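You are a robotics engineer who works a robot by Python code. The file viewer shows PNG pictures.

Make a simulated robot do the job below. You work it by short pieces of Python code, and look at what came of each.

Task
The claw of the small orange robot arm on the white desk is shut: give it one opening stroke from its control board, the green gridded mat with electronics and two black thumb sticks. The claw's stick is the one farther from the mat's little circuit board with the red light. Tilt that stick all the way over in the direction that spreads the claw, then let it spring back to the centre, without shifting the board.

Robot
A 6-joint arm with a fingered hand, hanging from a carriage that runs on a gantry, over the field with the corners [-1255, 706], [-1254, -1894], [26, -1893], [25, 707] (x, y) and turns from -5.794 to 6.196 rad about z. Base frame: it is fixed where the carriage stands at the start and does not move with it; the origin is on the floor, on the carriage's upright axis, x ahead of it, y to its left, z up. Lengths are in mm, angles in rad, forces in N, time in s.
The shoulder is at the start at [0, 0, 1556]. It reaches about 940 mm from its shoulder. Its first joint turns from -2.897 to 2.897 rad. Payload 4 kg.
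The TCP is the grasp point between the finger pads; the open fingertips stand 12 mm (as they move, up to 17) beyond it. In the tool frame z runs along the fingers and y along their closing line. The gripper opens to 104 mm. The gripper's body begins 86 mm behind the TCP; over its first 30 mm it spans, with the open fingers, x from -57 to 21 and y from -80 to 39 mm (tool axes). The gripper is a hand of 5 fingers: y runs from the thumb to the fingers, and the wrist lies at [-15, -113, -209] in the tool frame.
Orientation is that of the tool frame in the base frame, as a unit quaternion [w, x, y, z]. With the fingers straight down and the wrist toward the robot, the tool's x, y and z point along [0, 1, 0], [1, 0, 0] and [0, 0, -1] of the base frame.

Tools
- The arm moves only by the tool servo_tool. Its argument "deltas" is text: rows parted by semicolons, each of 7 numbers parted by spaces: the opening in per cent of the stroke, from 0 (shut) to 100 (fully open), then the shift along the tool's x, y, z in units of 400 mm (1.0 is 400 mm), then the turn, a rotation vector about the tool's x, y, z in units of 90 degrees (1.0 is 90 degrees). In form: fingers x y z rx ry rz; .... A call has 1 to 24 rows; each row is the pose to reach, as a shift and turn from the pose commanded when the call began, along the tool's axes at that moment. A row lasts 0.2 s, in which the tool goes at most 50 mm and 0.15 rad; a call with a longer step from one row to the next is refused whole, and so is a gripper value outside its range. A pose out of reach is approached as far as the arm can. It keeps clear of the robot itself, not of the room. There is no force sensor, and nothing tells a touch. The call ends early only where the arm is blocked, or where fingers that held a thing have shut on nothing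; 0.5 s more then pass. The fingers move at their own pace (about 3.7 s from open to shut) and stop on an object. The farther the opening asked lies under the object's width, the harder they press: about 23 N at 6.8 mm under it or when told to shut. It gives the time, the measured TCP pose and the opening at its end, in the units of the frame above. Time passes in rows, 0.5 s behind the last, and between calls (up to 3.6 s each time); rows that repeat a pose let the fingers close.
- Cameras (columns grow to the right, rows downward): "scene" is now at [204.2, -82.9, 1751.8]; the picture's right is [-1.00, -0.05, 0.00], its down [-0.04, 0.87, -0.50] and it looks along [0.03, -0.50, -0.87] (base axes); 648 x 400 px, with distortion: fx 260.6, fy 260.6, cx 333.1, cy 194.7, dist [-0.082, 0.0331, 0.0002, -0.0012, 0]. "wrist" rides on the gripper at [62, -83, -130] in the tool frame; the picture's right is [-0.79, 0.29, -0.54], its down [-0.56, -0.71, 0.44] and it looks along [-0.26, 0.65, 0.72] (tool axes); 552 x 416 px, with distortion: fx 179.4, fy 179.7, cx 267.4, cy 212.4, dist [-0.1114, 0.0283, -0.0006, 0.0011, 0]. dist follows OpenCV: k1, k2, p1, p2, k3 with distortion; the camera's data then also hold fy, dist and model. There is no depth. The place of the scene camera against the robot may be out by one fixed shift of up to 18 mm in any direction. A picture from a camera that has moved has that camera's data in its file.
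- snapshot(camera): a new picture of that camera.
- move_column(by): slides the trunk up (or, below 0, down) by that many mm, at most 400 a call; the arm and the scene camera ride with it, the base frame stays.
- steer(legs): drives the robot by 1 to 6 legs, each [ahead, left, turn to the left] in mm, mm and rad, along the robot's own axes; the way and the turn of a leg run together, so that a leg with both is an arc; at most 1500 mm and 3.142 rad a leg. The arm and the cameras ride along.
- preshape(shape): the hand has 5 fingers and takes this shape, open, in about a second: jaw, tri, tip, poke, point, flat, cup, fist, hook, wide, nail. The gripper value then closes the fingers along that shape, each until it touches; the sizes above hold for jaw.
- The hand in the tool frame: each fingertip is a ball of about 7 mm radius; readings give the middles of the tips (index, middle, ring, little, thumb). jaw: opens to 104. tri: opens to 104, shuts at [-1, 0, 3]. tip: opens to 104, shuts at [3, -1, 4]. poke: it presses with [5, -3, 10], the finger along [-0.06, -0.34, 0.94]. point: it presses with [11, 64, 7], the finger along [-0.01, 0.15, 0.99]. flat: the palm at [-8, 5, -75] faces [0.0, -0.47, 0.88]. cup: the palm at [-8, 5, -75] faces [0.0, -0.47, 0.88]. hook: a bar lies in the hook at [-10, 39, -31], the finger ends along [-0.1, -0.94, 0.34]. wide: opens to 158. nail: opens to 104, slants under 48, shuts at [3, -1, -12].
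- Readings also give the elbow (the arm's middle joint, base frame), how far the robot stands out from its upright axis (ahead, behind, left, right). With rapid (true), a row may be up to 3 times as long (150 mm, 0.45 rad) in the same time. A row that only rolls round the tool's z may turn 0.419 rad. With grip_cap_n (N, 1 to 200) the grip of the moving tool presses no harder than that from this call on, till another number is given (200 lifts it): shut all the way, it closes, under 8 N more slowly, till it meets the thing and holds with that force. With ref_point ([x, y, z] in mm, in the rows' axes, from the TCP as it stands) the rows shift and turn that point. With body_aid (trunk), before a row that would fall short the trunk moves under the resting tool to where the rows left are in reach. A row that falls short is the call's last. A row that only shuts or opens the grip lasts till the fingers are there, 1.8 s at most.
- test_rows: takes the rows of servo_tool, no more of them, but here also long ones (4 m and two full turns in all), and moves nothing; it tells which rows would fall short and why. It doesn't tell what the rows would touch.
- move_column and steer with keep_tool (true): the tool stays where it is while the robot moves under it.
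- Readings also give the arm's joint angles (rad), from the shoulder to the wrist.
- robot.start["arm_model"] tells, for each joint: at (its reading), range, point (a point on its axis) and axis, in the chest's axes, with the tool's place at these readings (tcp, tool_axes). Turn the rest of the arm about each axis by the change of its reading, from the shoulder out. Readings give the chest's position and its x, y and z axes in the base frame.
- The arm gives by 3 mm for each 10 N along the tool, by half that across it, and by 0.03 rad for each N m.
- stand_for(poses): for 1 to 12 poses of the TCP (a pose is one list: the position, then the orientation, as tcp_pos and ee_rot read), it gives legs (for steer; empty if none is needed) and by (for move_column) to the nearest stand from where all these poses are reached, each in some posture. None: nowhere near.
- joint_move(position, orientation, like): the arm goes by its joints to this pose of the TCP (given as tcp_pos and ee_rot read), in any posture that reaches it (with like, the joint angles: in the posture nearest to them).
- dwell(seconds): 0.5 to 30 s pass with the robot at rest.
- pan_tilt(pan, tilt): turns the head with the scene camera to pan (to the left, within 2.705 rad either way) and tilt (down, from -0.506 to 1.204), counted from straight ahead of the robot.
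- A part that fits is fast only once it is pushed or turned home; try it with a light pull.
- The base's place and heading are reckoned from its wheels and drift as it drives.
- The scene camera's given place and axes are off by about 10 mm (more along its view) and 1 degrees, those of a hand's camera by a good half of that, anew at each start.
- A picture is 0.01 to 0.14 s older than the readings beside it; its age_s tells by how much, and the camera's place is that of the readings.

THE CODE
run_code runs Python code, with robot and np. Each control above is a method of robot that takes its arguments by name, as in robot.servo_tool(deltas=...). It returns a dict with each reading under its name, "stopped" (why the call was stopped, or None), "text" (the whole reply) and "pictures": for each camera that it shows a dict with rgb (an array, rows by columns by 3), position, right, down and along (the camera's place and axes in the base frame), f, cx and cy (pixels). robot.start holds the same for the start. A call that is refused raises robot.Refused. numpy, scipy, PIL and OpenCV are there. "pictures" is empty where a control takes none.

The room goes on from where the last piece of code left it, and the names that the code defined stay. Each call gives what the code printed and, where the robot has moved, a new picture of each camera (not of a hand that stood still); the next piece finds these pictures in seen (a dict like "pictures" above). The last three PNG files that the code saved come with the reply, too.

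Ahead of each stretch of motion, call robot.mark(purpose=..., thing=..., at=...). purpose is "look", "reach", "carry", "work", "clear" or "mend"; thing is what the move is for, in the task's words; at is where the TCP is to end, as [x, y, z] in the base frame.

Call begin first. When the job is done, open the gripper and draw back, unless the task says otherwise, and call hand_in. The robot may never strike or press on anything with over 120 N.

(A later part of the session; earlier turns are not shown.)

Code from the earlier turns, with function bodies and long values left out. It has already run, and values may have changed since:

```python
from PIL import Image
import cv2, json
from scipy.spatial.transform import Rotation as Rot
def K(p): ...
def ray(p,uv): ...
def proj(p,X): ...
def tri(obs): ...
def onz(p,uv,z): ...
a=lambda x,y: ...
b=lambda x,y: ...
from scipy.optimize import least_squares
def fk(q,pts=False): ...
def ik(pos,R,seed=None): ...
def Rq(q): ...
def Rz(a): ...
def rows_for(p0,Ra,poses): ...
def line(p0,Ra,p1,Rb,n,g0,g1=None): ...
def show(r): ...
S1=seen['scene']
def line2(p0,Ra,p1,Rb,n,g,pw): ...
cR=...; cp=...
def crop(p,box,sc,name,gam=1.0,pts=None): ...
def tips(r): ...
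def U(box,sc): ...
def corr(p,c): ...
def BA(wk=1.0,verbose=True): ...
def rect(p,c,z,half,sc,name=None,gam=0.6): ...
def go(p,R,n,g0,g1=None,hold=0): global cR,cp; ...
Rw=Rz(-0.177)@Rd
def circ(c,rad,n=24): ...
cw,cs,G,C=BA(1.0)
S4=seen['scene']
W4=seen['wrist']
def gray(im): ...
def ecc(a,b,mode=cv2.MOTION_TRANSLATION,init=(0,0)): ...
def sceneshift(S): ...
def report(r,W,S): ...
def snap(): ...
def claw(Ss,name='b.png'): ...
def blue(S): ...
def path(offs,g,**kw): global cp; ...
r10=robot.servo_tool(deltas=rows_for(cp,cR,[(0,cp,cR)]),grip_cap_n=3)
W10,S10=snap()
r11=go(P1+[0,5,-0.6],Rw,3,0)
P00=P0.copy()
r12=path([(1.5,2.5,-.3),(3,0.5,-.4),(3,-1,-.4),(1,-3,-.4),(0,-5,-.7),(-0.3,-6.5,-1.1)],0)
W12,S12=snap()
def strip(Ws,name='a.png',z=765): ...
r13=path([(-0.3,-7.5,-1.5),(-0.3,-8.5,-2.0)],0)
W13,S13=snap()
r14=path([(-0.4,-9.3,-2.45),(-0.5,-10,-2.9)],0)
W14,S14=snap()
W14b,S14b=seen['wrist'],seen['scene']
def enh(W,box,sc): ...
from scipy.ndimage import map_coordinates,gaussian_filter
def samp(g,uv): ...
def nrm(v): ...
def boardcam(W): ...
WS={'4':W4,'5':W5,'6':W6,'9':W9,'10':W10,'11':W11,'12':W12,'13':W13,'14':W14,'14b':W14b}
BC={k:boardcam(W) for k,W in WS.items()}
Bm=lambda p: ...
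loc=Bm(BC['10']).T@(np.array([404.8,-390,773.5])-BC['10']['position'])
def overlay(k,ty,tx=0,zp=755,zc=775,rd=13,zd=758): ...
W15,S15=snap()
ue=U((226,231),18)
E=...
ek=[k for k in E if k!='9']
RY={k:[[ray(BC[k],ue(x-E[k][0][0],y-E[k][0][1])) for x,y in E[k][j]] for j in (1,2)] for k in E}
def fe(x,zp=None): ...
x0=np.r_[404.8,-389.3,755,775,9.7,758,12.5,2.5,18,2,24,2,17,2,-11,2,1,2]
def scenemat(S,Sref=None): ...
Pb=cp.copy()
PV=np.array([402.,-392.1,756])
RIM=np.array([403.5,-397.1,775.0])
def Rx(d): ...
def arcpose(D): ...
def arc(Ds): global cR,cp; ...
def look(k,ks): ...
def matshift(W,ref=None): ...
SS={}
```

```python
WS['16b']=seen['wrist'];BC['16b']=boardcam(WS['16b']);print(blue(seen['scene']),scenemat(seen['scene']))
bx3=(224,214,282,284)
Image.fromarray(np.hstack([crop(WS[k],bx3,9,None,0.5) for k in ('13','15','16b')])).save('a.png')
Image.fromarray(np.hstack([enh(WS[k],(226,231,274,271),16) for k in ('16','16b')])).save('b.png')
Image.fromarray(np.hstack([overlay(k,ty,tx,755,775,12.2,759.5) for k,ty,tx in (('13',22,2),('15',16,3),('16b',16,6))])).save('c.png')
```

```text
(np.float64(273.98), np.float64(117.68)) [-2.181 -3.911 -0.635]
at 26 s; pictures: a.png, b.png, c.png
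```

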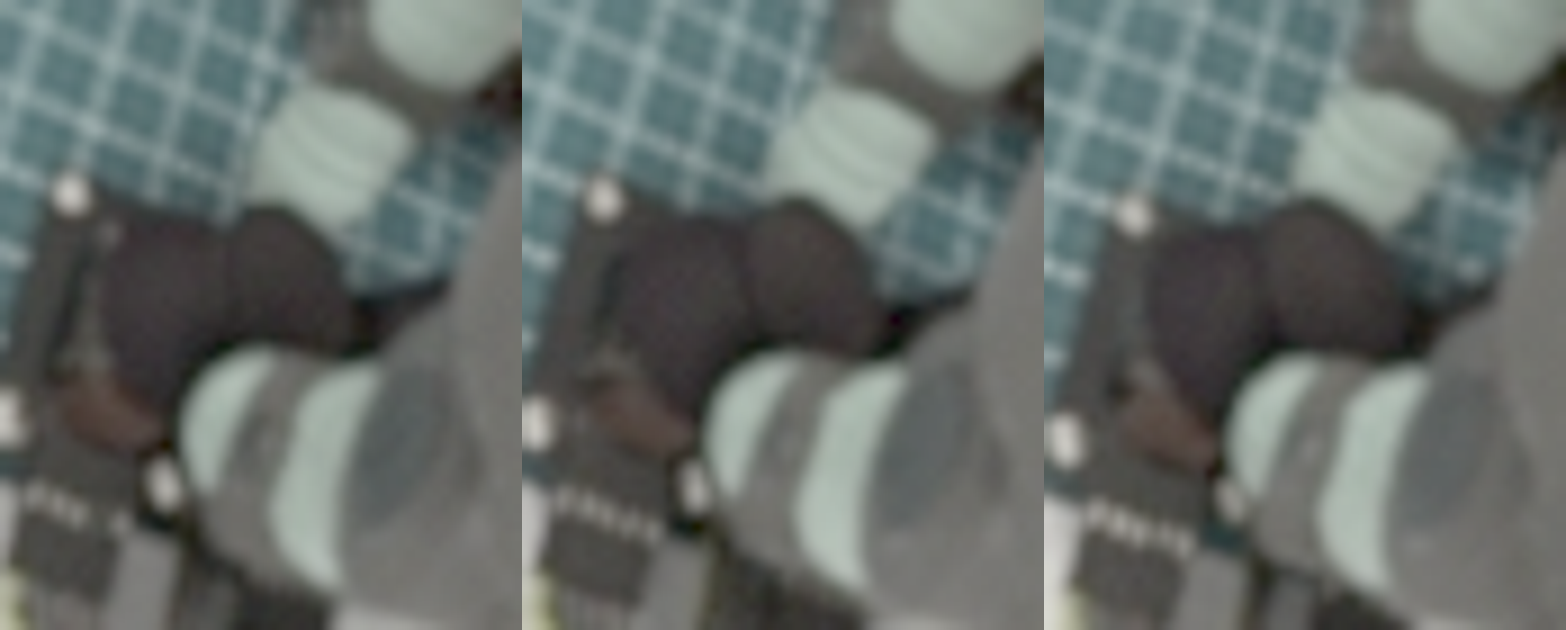

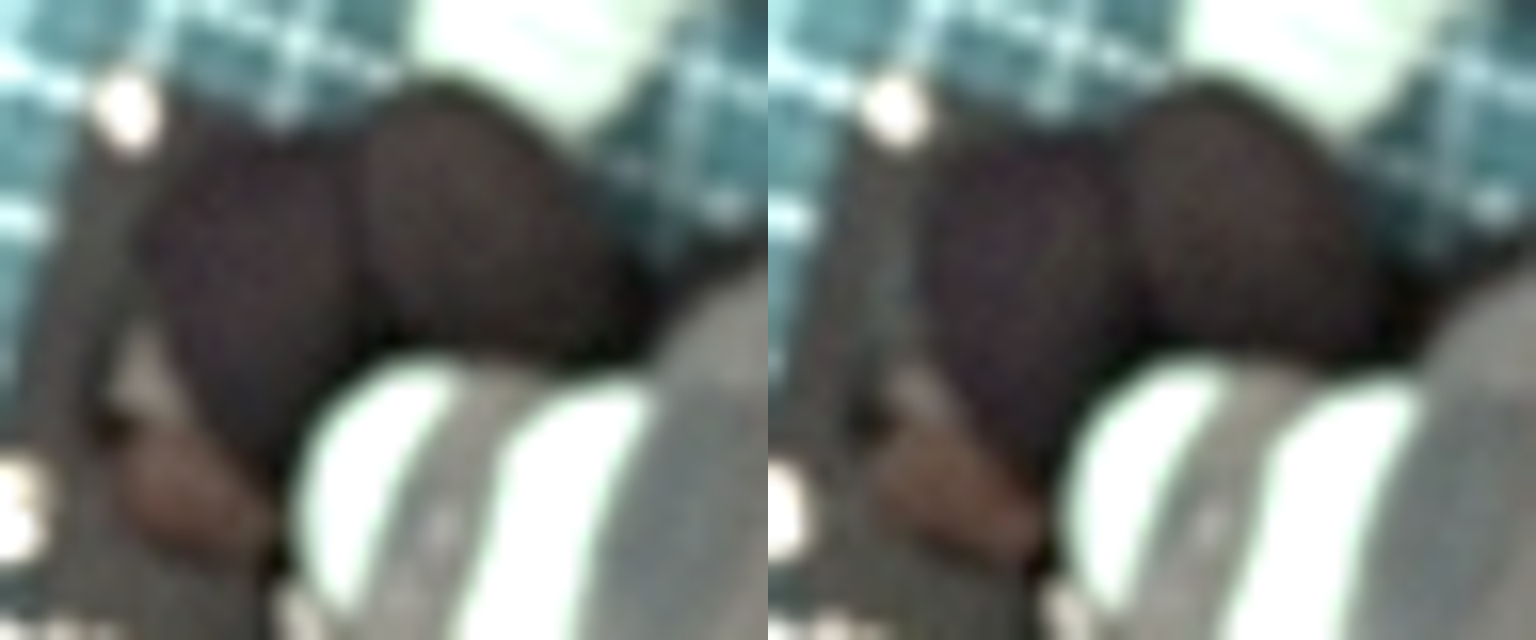

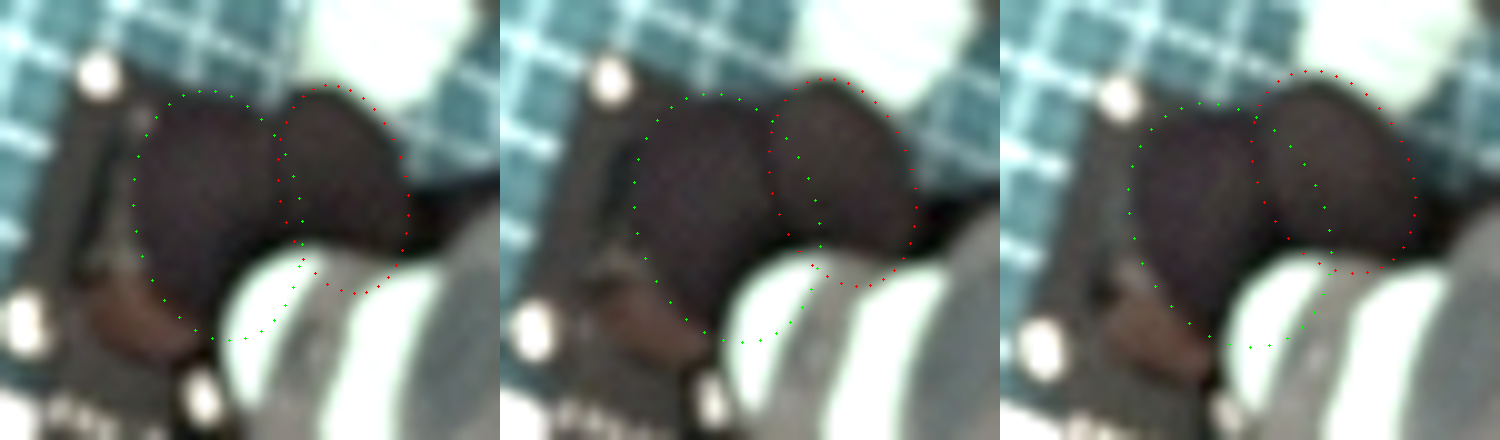

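```python
def step(offs,g=0,purpose='work',**kw):
    global cp
    L=[(g,cp+np.array(o,float),cR) for o in offs]
    robot.mark(purpose=purpose,thing="the claw's thumb stick",at=L[-1][1].tolist())
    r=robot.servo_tool(deltas=rows_for(cp,cR,L),**kw);cp=L[-1][1];show(r);return r
r17=step([(-2.0,-0.3,0),(-2.2,-1.0,0),(-2.2,-1.7,-0.1)]);look('17',['13','16b'])
Image.fromarray(np.hstack([overlay(k,ty,tx,755,775,12.2,759.5) for k,ty,tx in (('17',18,0),('17',22,0),('17',26,0))])).save('c.png')
```

```text
{'time_s': 26.7, 'stopped': None, 'tcp_pos': [402.2, -406.8, 772.2], 'ee_rot': [-0.042, 0.765, 0.642, 0.039], 'grip_width': 16.0, 'shape': 'tip', 'fingertips': [[6.7, 15.2, 3.5], [-10.4, -4.4, -53.1], [-26.3, -6.7, -59.4], [-42.2, -9.4, -66.3], [0.1, -15.8, 3.7]], 'joint angles': [1.086, 0.574, 0.0, 0.675, -0.78, -0.735, -0.19], 'chest position': [0.3, -0.4, 1406.6]}
pinch in board [ 405.034 -399.241  768.957] [ 6.554 -0.627  0.698] mat [-2.167 -4.01  -0.578] blue (np.float64(274.42), np.float64(117.62))
[159 166 170 174 175 127  41  67 104  51  64 116 148 153 157 159 162]
[ 74  71 153 207 200 201 194 193 184 172 167 164 164 165 168 159 135]
at 27 s; pictures: scene, wrist, a.png, b.png, c.png
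```

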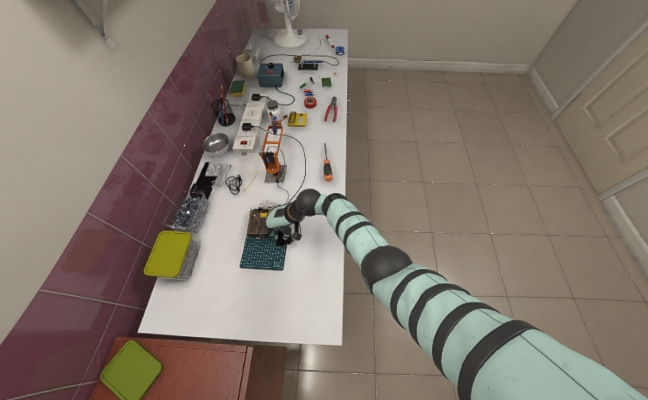

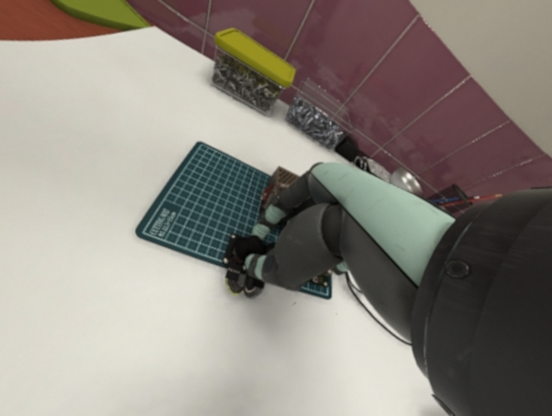

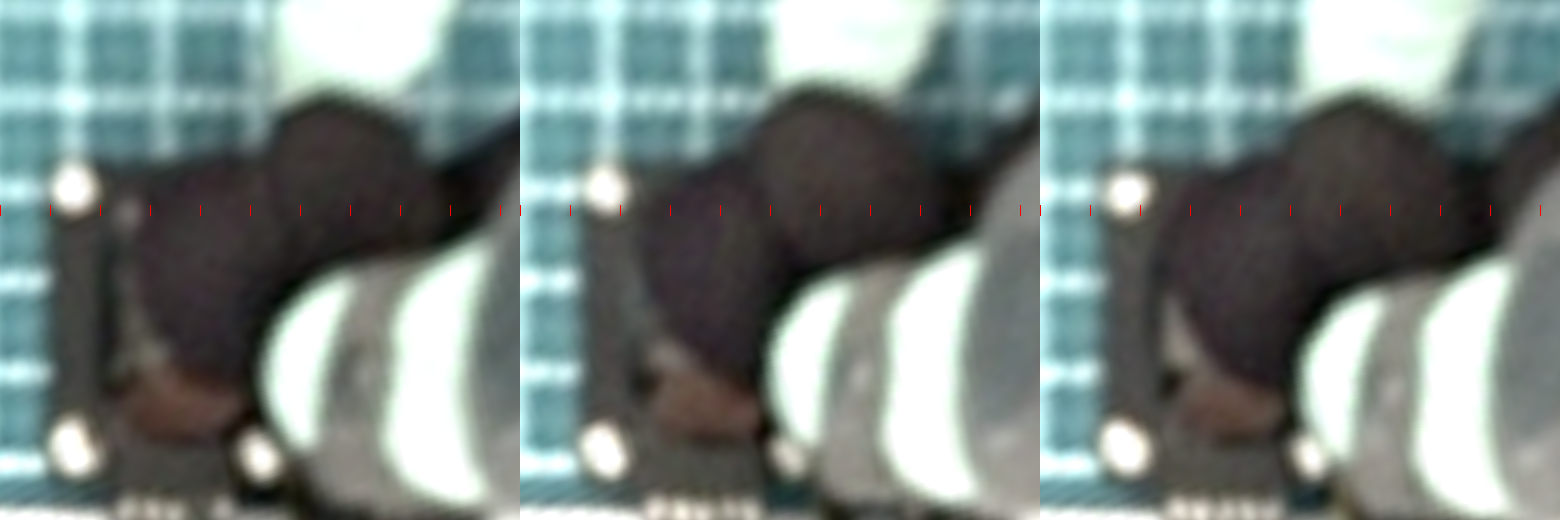

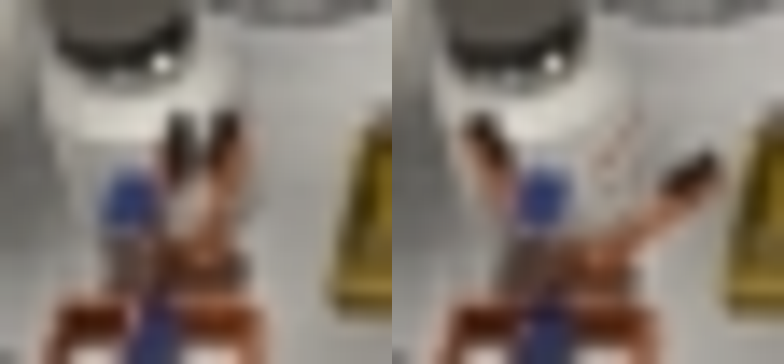

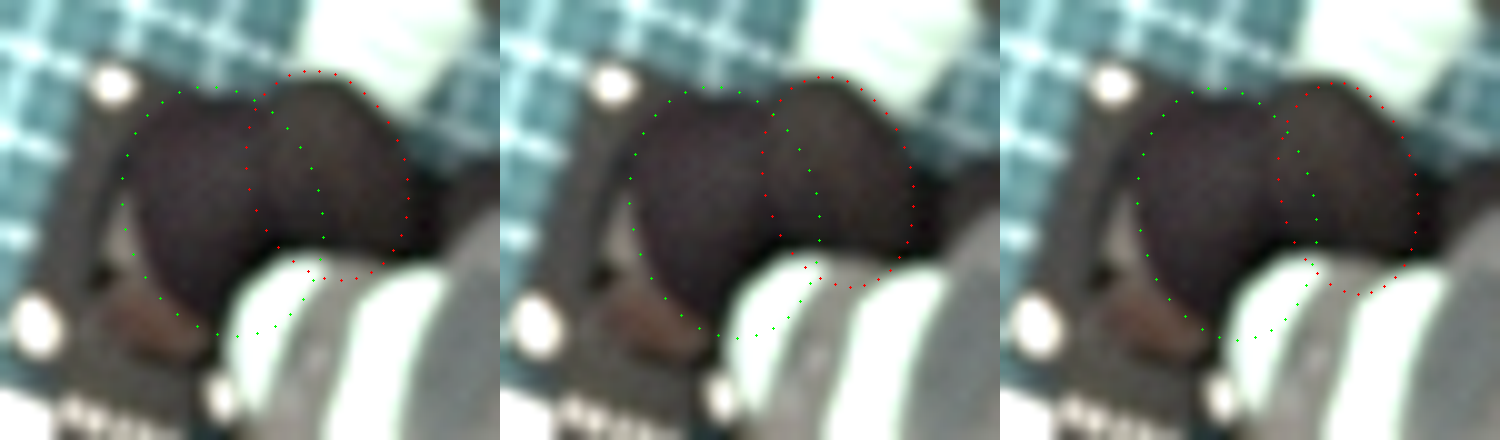

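```python
r18=step([(-0.4,-0.5,-0.1),(-0.7,-1.0,-0.25)]);look('18',['16b','17'])
Image.fromarray(np.hstack([overlay(k,ty,tx,755,775,12.2,759.5) for k,ty,tx in (('18',21,0),('18',24,0),('18',27,0))])).save('c.png')
```

```text
{'time_s': 27.2, 'stopped': None, 'tcp_pos': [401.7, -407.1, 772.1], 'ee_rot': [-0.042, 0.765, 0.642, 0.039], 'grip_width': 16.0, 'shape': 'tip', 'fingertips': [[6.7, 15.2, 3.5], [-10.4, -4.4, -53.1], [-26.3, -6.7, -59.4], [-42.2, -9.4, -66.3], [0.1, -15.8, 3.7]], 'joint angles': [1.086, 0.576, 0.0, 0.675, -0.78, -0.733, -0.19], 'chest position': [0.4, -0.3, 1406.6]}
pinch in board [ 404.57  -399.582  768.645] [ 6.709 -0.664  0.711] mat [-2.175 -4.165 -0.573] blue (np.float64(274.43), np.float64(117.6))
[159 166 170 174 175 127  41  67 104  51  64 116 148 153 157 159 162]
[ 77  75 151 202 199 200 195 194 185 171 166 165 168 169 168 160 135]
at 27 s; pictures: scene, wrist, a.png, b.png, c.png
```

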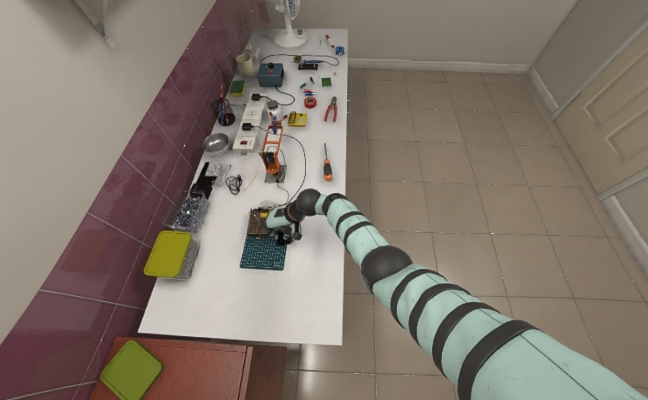

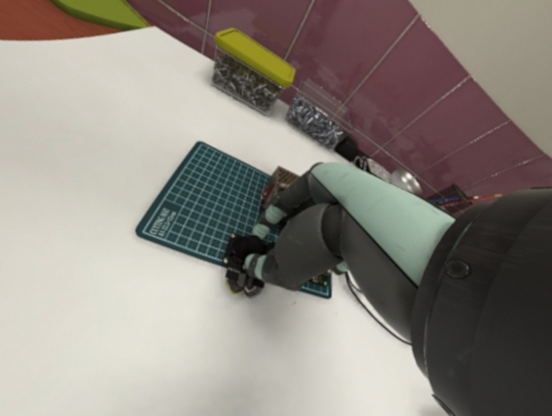

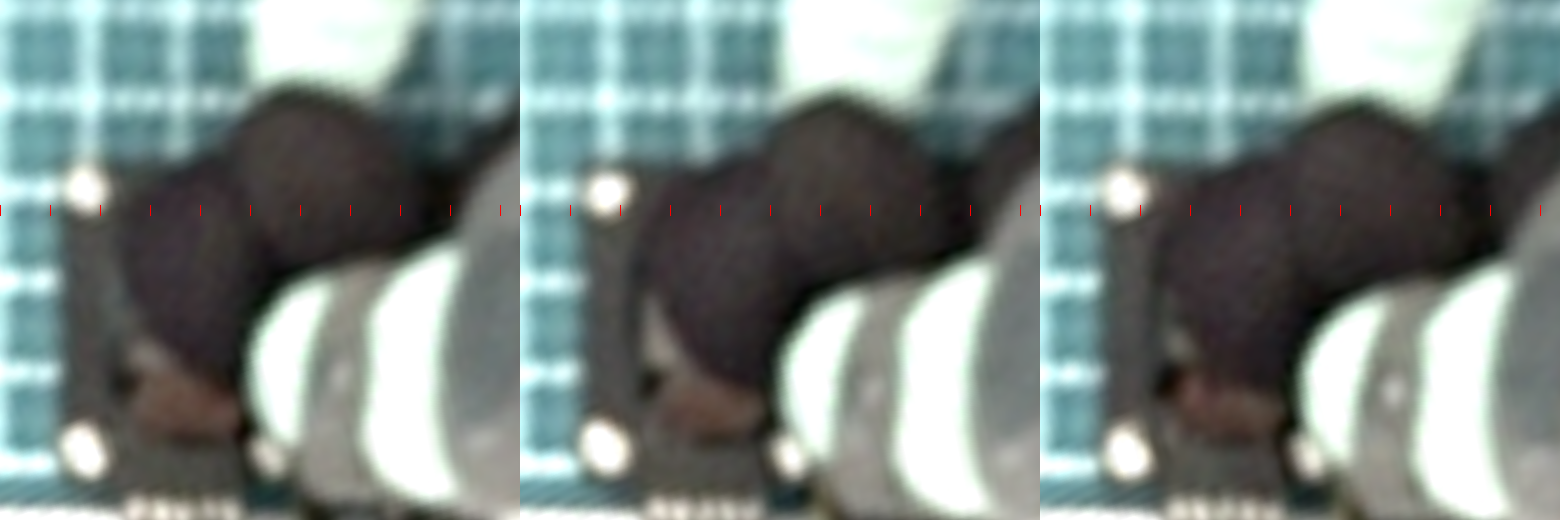

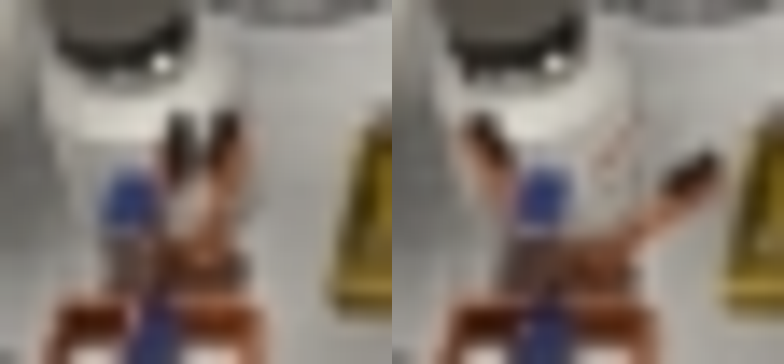

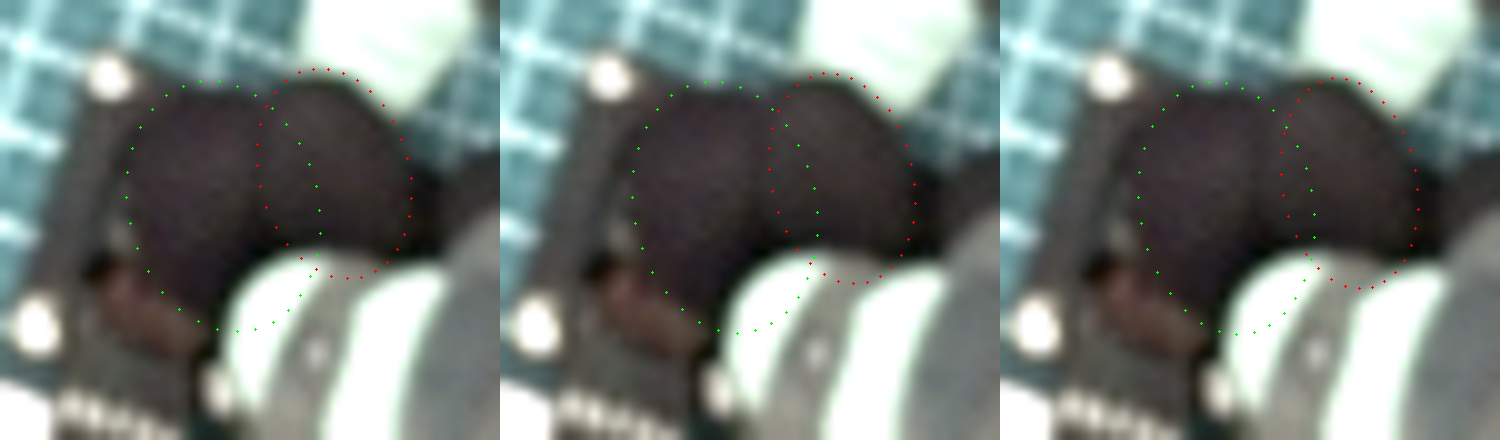

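```python
p=boardcam(seen['wrist']);print(p['position']+Bm(p)@loc,scenemat(seen['scene']))
r19=step([(0,-0.5,-0.1),(0,-1.0,-0.25)]);look('19',['17','18'])
Image.fromarray(np.hstack([overlay(k,ty,tx,755,775,12.2,759.5) for k,ty,tx in (('19',21,-1),('19',24,-1),('19',27,-1))])).save('c.png')
```

```text
[ 404.573 -399.576  768.684] [-2.165 -4.178 -0.56 ]
{'time_s': 27.9, 'stopped': None, 'tcp_pos': [401.2, -408.5, 772.1], 'ee_rot': [-0.042, 0.765, 0.642, 0.039], 'grip_width': 16.0, 'shape': 'tip', 'fingertips': [[6.7, 15.2, 3.5], [-10.4, -4.4, -53.1], [-26.3, -6.7, -59.4], [-42.2, -9.4, -66.3], [0.1, -15.8, 3.7]], 'joint angles': [1.089, 0.579, 0.0, 0.665, -0.78, -0.731, -0.195], 'chest position': [0.2, -0.5, 1406.6]}
pinch in board [ 404.781 -399.401  768.83 ] [ 6.582 -0.646 -0.183] mat [-3.826 -5.343  0.135] blue (np.float64(274.4), np.float64(117.67))
[159 166 170 174 175 127  41  67 104  51  64 116 148 153 157 159 162]
[ 66  76 163 212 202 205 198 196 187 177 171 173 168 168 170 162 139]
at 28 s; pictures: scene, wrist, a.png, b.png, c.png
```

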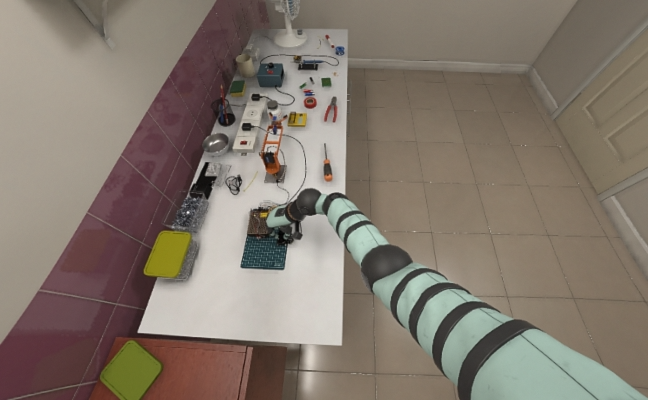

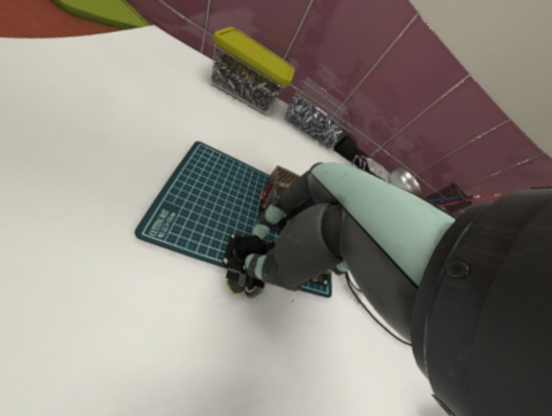

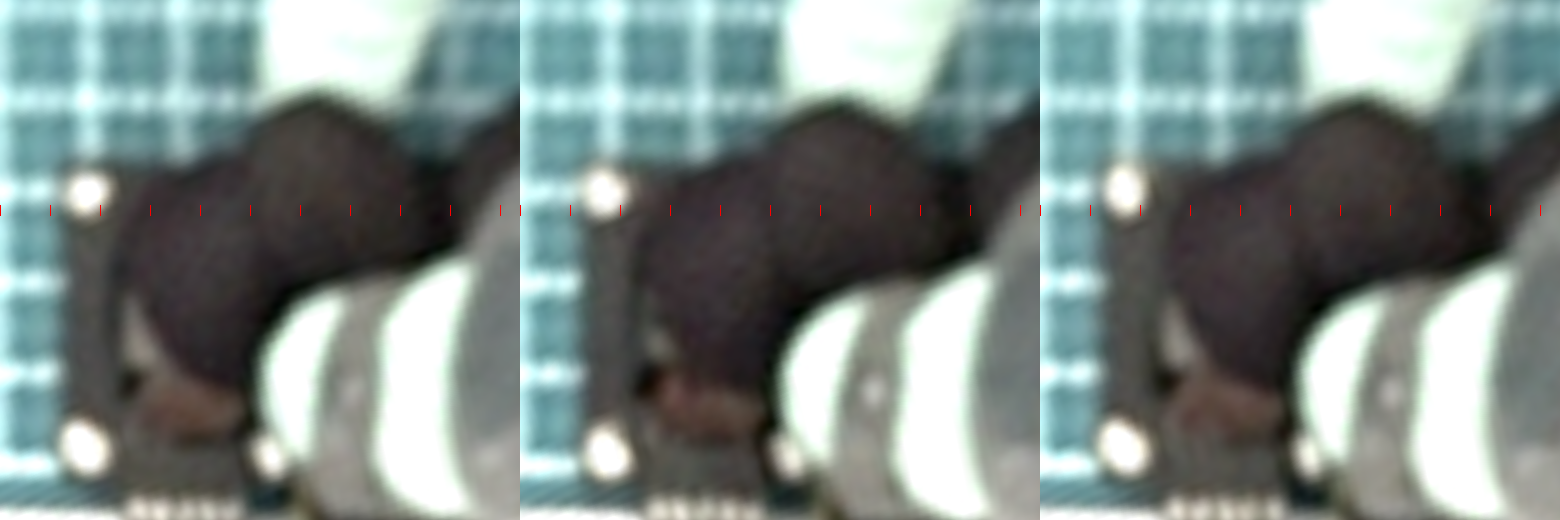

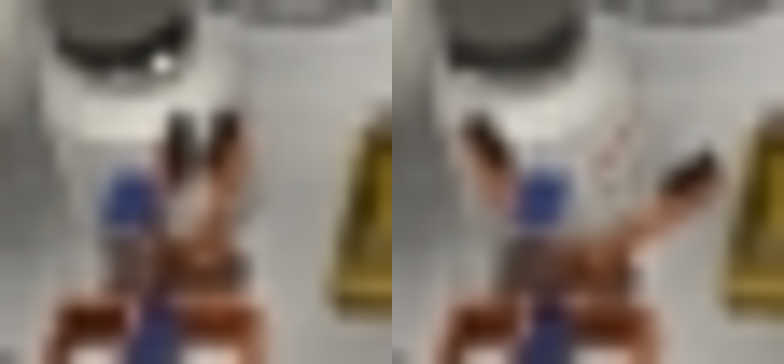

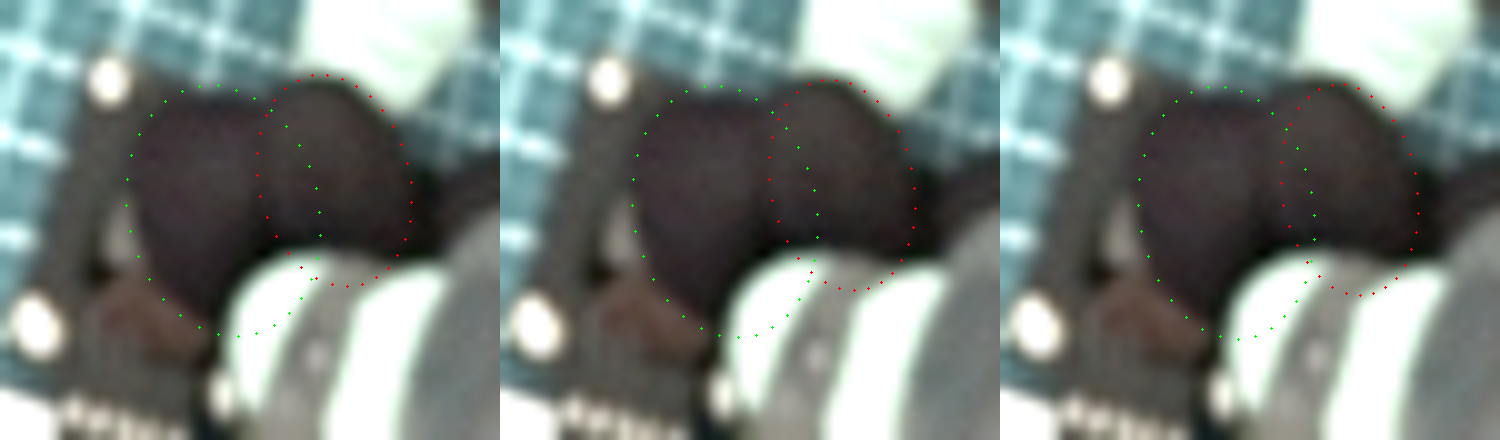

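```python
r20=step([(0,0,0)],g=30,purpose='clear');look('20',['9','19'])
Image.fromarray(np.hstack([overlay(k,ty,tx,755,775,12.2,759.5) for k,ty,tx in (('9',0,0),('20',0,0))])).save('c.png')
```

```text
{'time_s': 29.1, 'stopped': None, 'tcp_pos': [401.4, -408.7, 772.2], 'ee_rot': [-0.042, 0.765, 0.642, 0.039], 'grip_width': 30.2, 'shape': 'tip', 'fingertips': [[7.2, 21.7, 3.8], [-10.0, -4.0, -48.0], [-25.6, -7.0, -55.9], [-41.9, -10.0, -62.3], [0.4, -23.6, 3.6]], 'joint angles': [1.089, 0.581, 0.0, 0.665, -0.778, -0.731, -0.195], 'chest position': [0.2, -0.5, 1406.6]}
pinch in board [ 404.97  -399.482  768.79 ] [ 6.629 -0.606 -0.178] mat [-3.845 -5.333  0.133] blue (np.float64(274.39), np.float64(117.62))
[159 166 170 174 175 127  41  67 104  51  64 116 148 153 157 159 162]
[ 66  71 158 214 202 208 200 198 188 177 171 173 168 168 170 160 137]
at 29 s; pictures: scene, wrist, a.png, b.png, c.png
```

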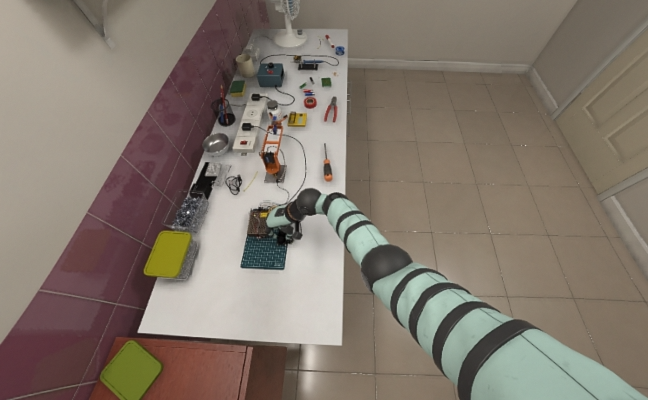

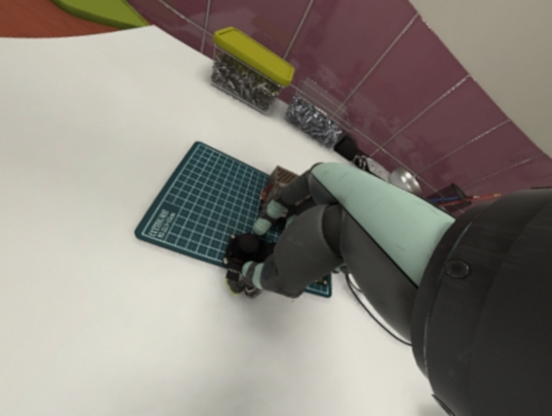

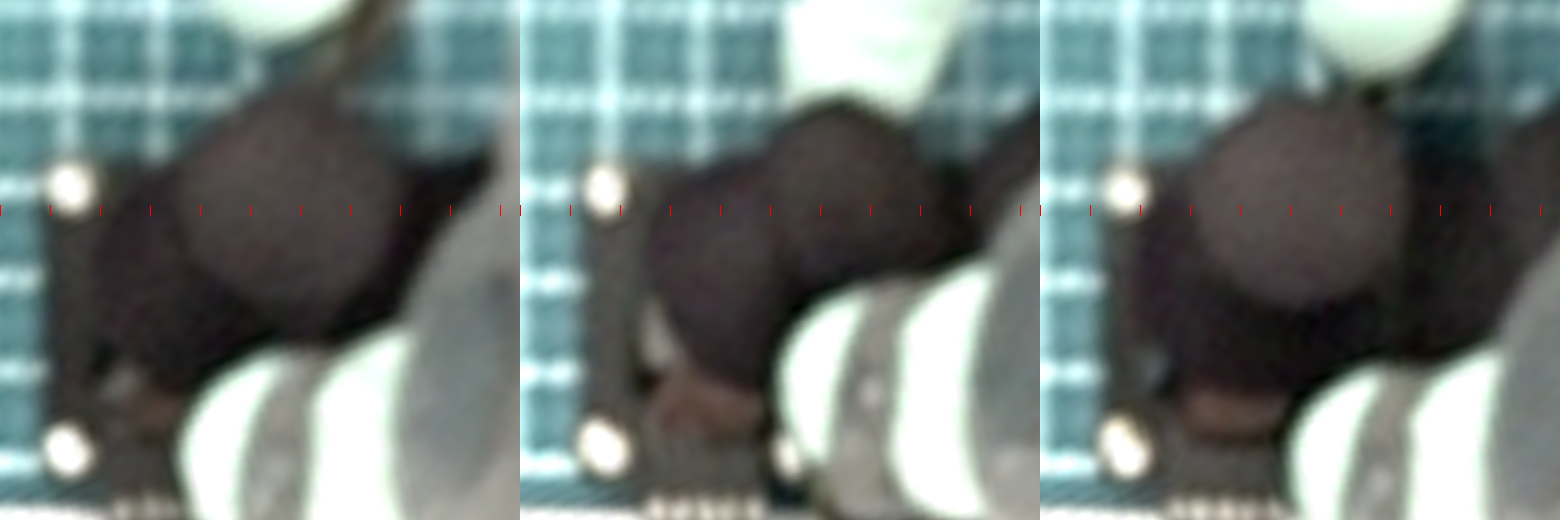

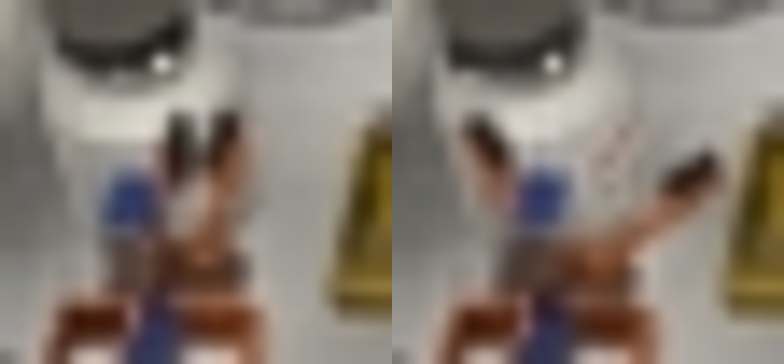

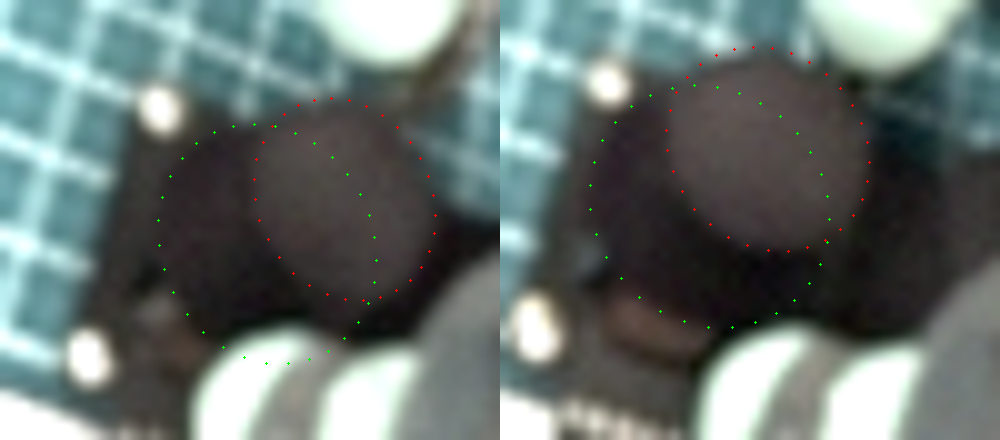

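```python
P0=P00+[-3.9,-5.5,0]
robot.mark(purpose='mend',thing="the claw's thumb stick",at=P0.tolist())
r21=go(P0+[-2,0,0],Rw,4,30)
W,S=snap();p=boardcam(W);pin=p['position']+Bm(p)@loc;err=pin-np.array([402.4,-390.46,773.42]);print(pin,err)
P0=P0-np.clip(err,-1.5,1.5)
r22=path([(-7.5,0,.5)]+[(-11.3,0,1.4)]*4+[(-6,0,.3),(0,0,0)],30)
look('22',['9','20'])
```

```text
{'time_s': 30.3, 'stopped': None, 'tcp_pos': [399.0, -400.6, 777.6], 'ee_rot': [0.001, 0.766, 0.643, 0.002], 'grip_width': 30.4, 'shape': 'tip', 'fingertips': [[7.2, 21.7, 3.8], [-9.9, -3.8, -46.8], [-25.6, -7.0, -55.9], [-41.9, -10.0, -62.3], [0.4, -23.6, 3.6]], 'joint angles': [1.056, 0.433, 0.0, 0.949, -0.726, -0.791, -0.204], 'chest position': [0.3, -0.6, 1406.7]}
tips [[421.6, -397.3, 773.9], [375.8, -396.1, 773.9]]
[ 402.423 -390.705  773.94 ] [ 0.023 -0.245  0.52 ]
{'time_s': 32.0, 'stopped': None, 'tcp_pos': [400.6, -399.6, 776.8], 'ee_rot': [0.0, 0.767, 0.642, 0.002], 'grip_width': 30.3, 'shape': 'tip', 'fingertips': [[7.2, 21.7, 3.8], [-9.9, -3.8, -46.8], [-25.6, -7.0, -55.9], [-41.9, -10.0, -62.3], [0.4, -23.6, 3.6]], 'joint angles': [1.051, 0.438, 0.0, 0.937, -0.719, -0.785, -0.208], 'chest position': [0.3, -0.5, 1406.6]}
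tips [[423.2, -396.3, 773.1], [377.5, -395.0, 773.1]]
pinch in board [ 404.956 -391.059  773.387] [ 0.02  -0.386 -0.242] mat [-3.787 -5.272  0.007] blue (np.float64(272.66), np.float64(117.93))
[159 166 170 174 175 127  41  67 104  51  64 116 148 153 157 159 162]
[ 84 115 171 186 181 180 174 172 165 154 149 147 141 126  95  67  80]
at 32 s; pictures: scene, wrist, a.png, b.png
```

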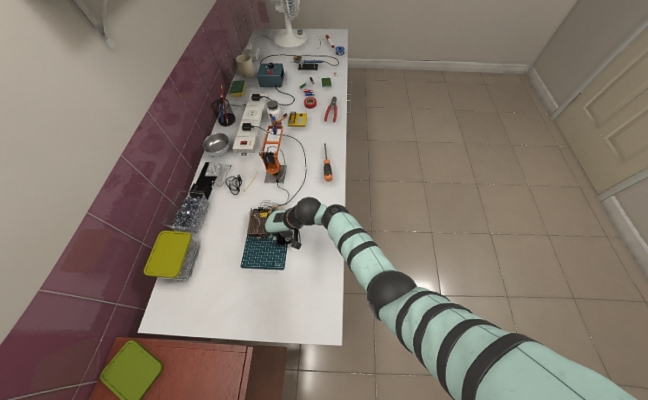

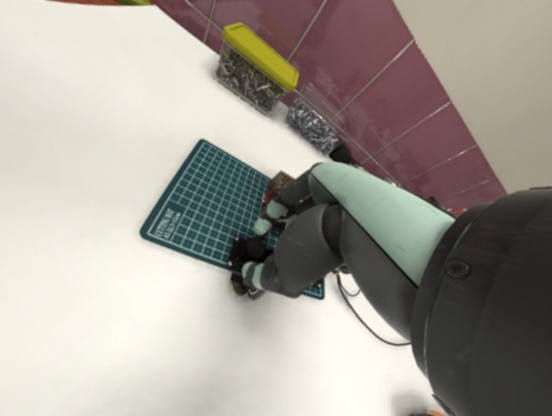

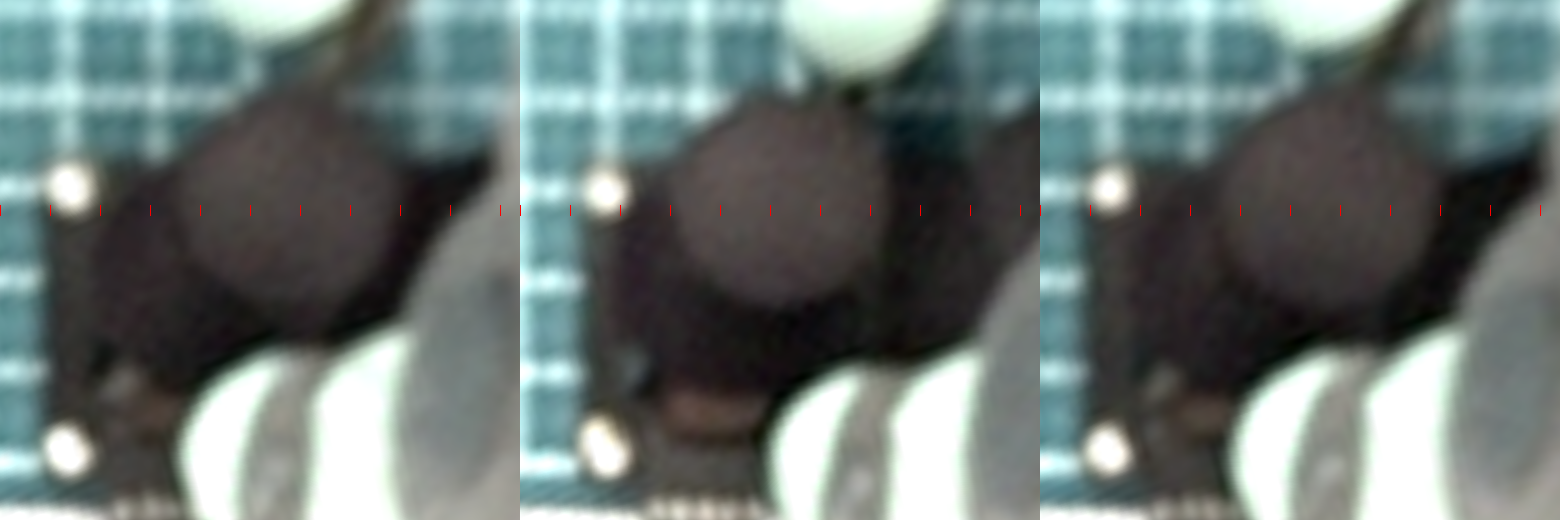

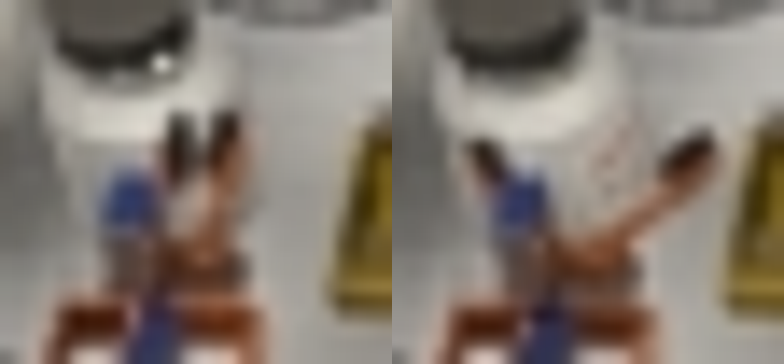

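```python
q,e=ik(np.array([490,-338,750.])-[0,0,1406.6],Rw,r22['joint angles']);print(q,e)
x0_,y0_=cp[:2]
way=[(30,(x0_,y0_+2,786)),(30,(x0_+1,y0_+10,796)),(32,(x0_+9,-372,800)),(36,(430,-356,798)),(40,(453,-347,791)),(45,(473,-343,780)),(45,(483,-343,769)),(45,(485,-343,760))]
L=[(g,np.array(p,float),Rw) for g,p in way];rows=rows_for(cp,cR,L)
tt=robot.test_rows(deltas=rows)['text'];print(tt)
if 'every row' in tt:
    robot.mark(purpose='mend',thing='the control board',at=[485,-343,760])
    r23=robot.servo_tool(deltas=rows,grip_cap_n=200);cp=L[-1][1];show(r23);print(tips(r23)[[0,4]])
```

```text
[ 0.793  0.497  0.     0.755 -0.452 -0.649 -0.229] 1.6385377339552683e-13
every row is in reach
fingertips at the last pose, as now bent (base frame): [[507.0, -340.0, 756.0], [479.0, -352.0, 807.0], [473.0, -368.0, 816.0], [467.0, -383.0, 822.0], [462.0, -339.0, 757.0]]
{'time_s': 33.9, 'stopped': None, 'tcp_pos': [484.0, -343.7, 759.8], 'ee_rot': [-0.001, 0.767, 0.642, 0.002], 'grip_width': 44.9, 'shape': 'tip', 'fingertips': [[8.0, 28.7, 4.3], [-9.9, -3.8, -46.8], [-25.6, -7.0, -55.9], [-41.9, -10.0, -62.3], [0.1, -31.3, 2.5]], 'joint angles': [0.817, 0.48, 0.0, 0.817, -0.49, -0.691, -0.206], 'chest position': [0.1, -0.5, 1406.6]}
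[[ 513.668 -340.86   755.565]
 [ 453.211 -338.081  757.268]]
at 34 s; pictures: scene, wrist
```

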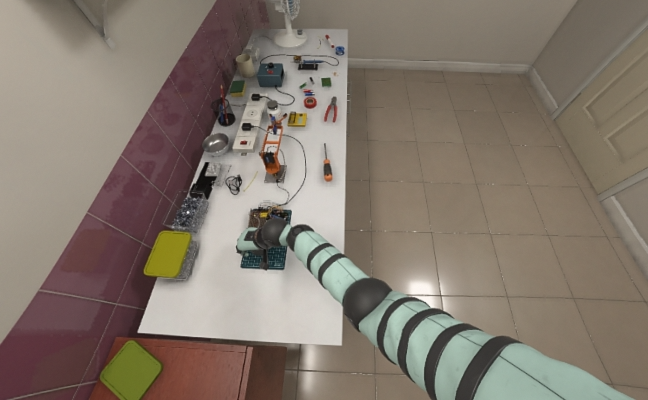

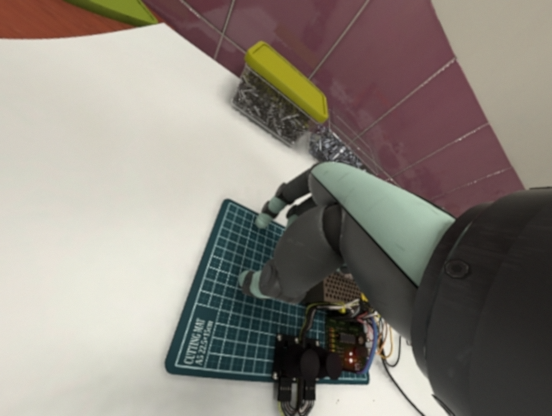

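```python
W23,S23=seen['wrist'],seen['scene'];ref23=corr(W23,cw)
def grid(x0,x1,y0,y1,st=2.,z=743.):
    gx,gy=np.meshgrid(np.arange(x0,x1,st),np.arange(y0,y1,st));return np.stack([gx.ravel(),gy.ravel(),np.full(gx.size,z)],1)
PM2=np.r_[grid(378,425,-378,-290,1.),grid(425,538,-330,-290,1.)]
def rel23(W):
    p=corr(W,cw);x=np.zeros(6)
    for sg in (3,1.5,0.7):
        t=nrm(samp(gaussian_filter(gray(W23['rgb']),sg),proj(ref23,PM2)));g=gaussian_filter(gray(W['rgb']),sg).astype(float)
        x=least_squares(lambda x:nrm(samp(g,proj(corr(p,x),PM2)))-t,x,x_scale=[1,1,1,.005,.005,.005]).x
    p=corr(p,x);return p['position']+Bm(p)@loc-(ref23['position']+Bm(ref23)@loc),np.degrees(Rot.from_matrix(Bm(p)@Bm(ref23).T).as_rotvec())
robot.mark(purpose='mend',thing='the control board',at=[485,-343,751.5])
r24=go([485,-343,751.5],Rw,4,45)
W24,S24=snap();print(rel23(W24))
Image.fromarray(np.hstack([crop(W,(220,195,300,310),8,None,0.8) for W in (W23,W24)])).save('a.png')
Image.fromarray(np.hstack([crop(S,(230,195,305,280),7,None) for S in (S1,SS['22'],S24)])).save('b.png')
```

```text
{'time_s': 35.1, 'stopped': None, 'tcp_pos': [484.7, -344.9, 754.8], 'ee_rot': [0.0, 0.766, 0.643, 0.002], 'grip_width': 46.6, 'shape': 'tip', 'fingertips': [[8.0, 28.7, 4.3], [-9.9, -3.8, -46.8], [-25.6, -7.0, -55.9], [-41.9, -10.0, -62.3], [-0.1, -32.3, 3.2]], 'joint angles': [0.815, 0.492, 0.0, 0.778, -0.48, -0.667, -0.223], 'chest position': [0.4, -0.5, 1406.7]}
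tips [[514.4, -342.0, 750.6], [452.9, -339.4, 751.5]]
(array([ 1.347, -0.188, -5.167]), array([-0.058, -0.077,  0.098]))
at 35 s; pictures: scene, wrist, a.png, b.png
```

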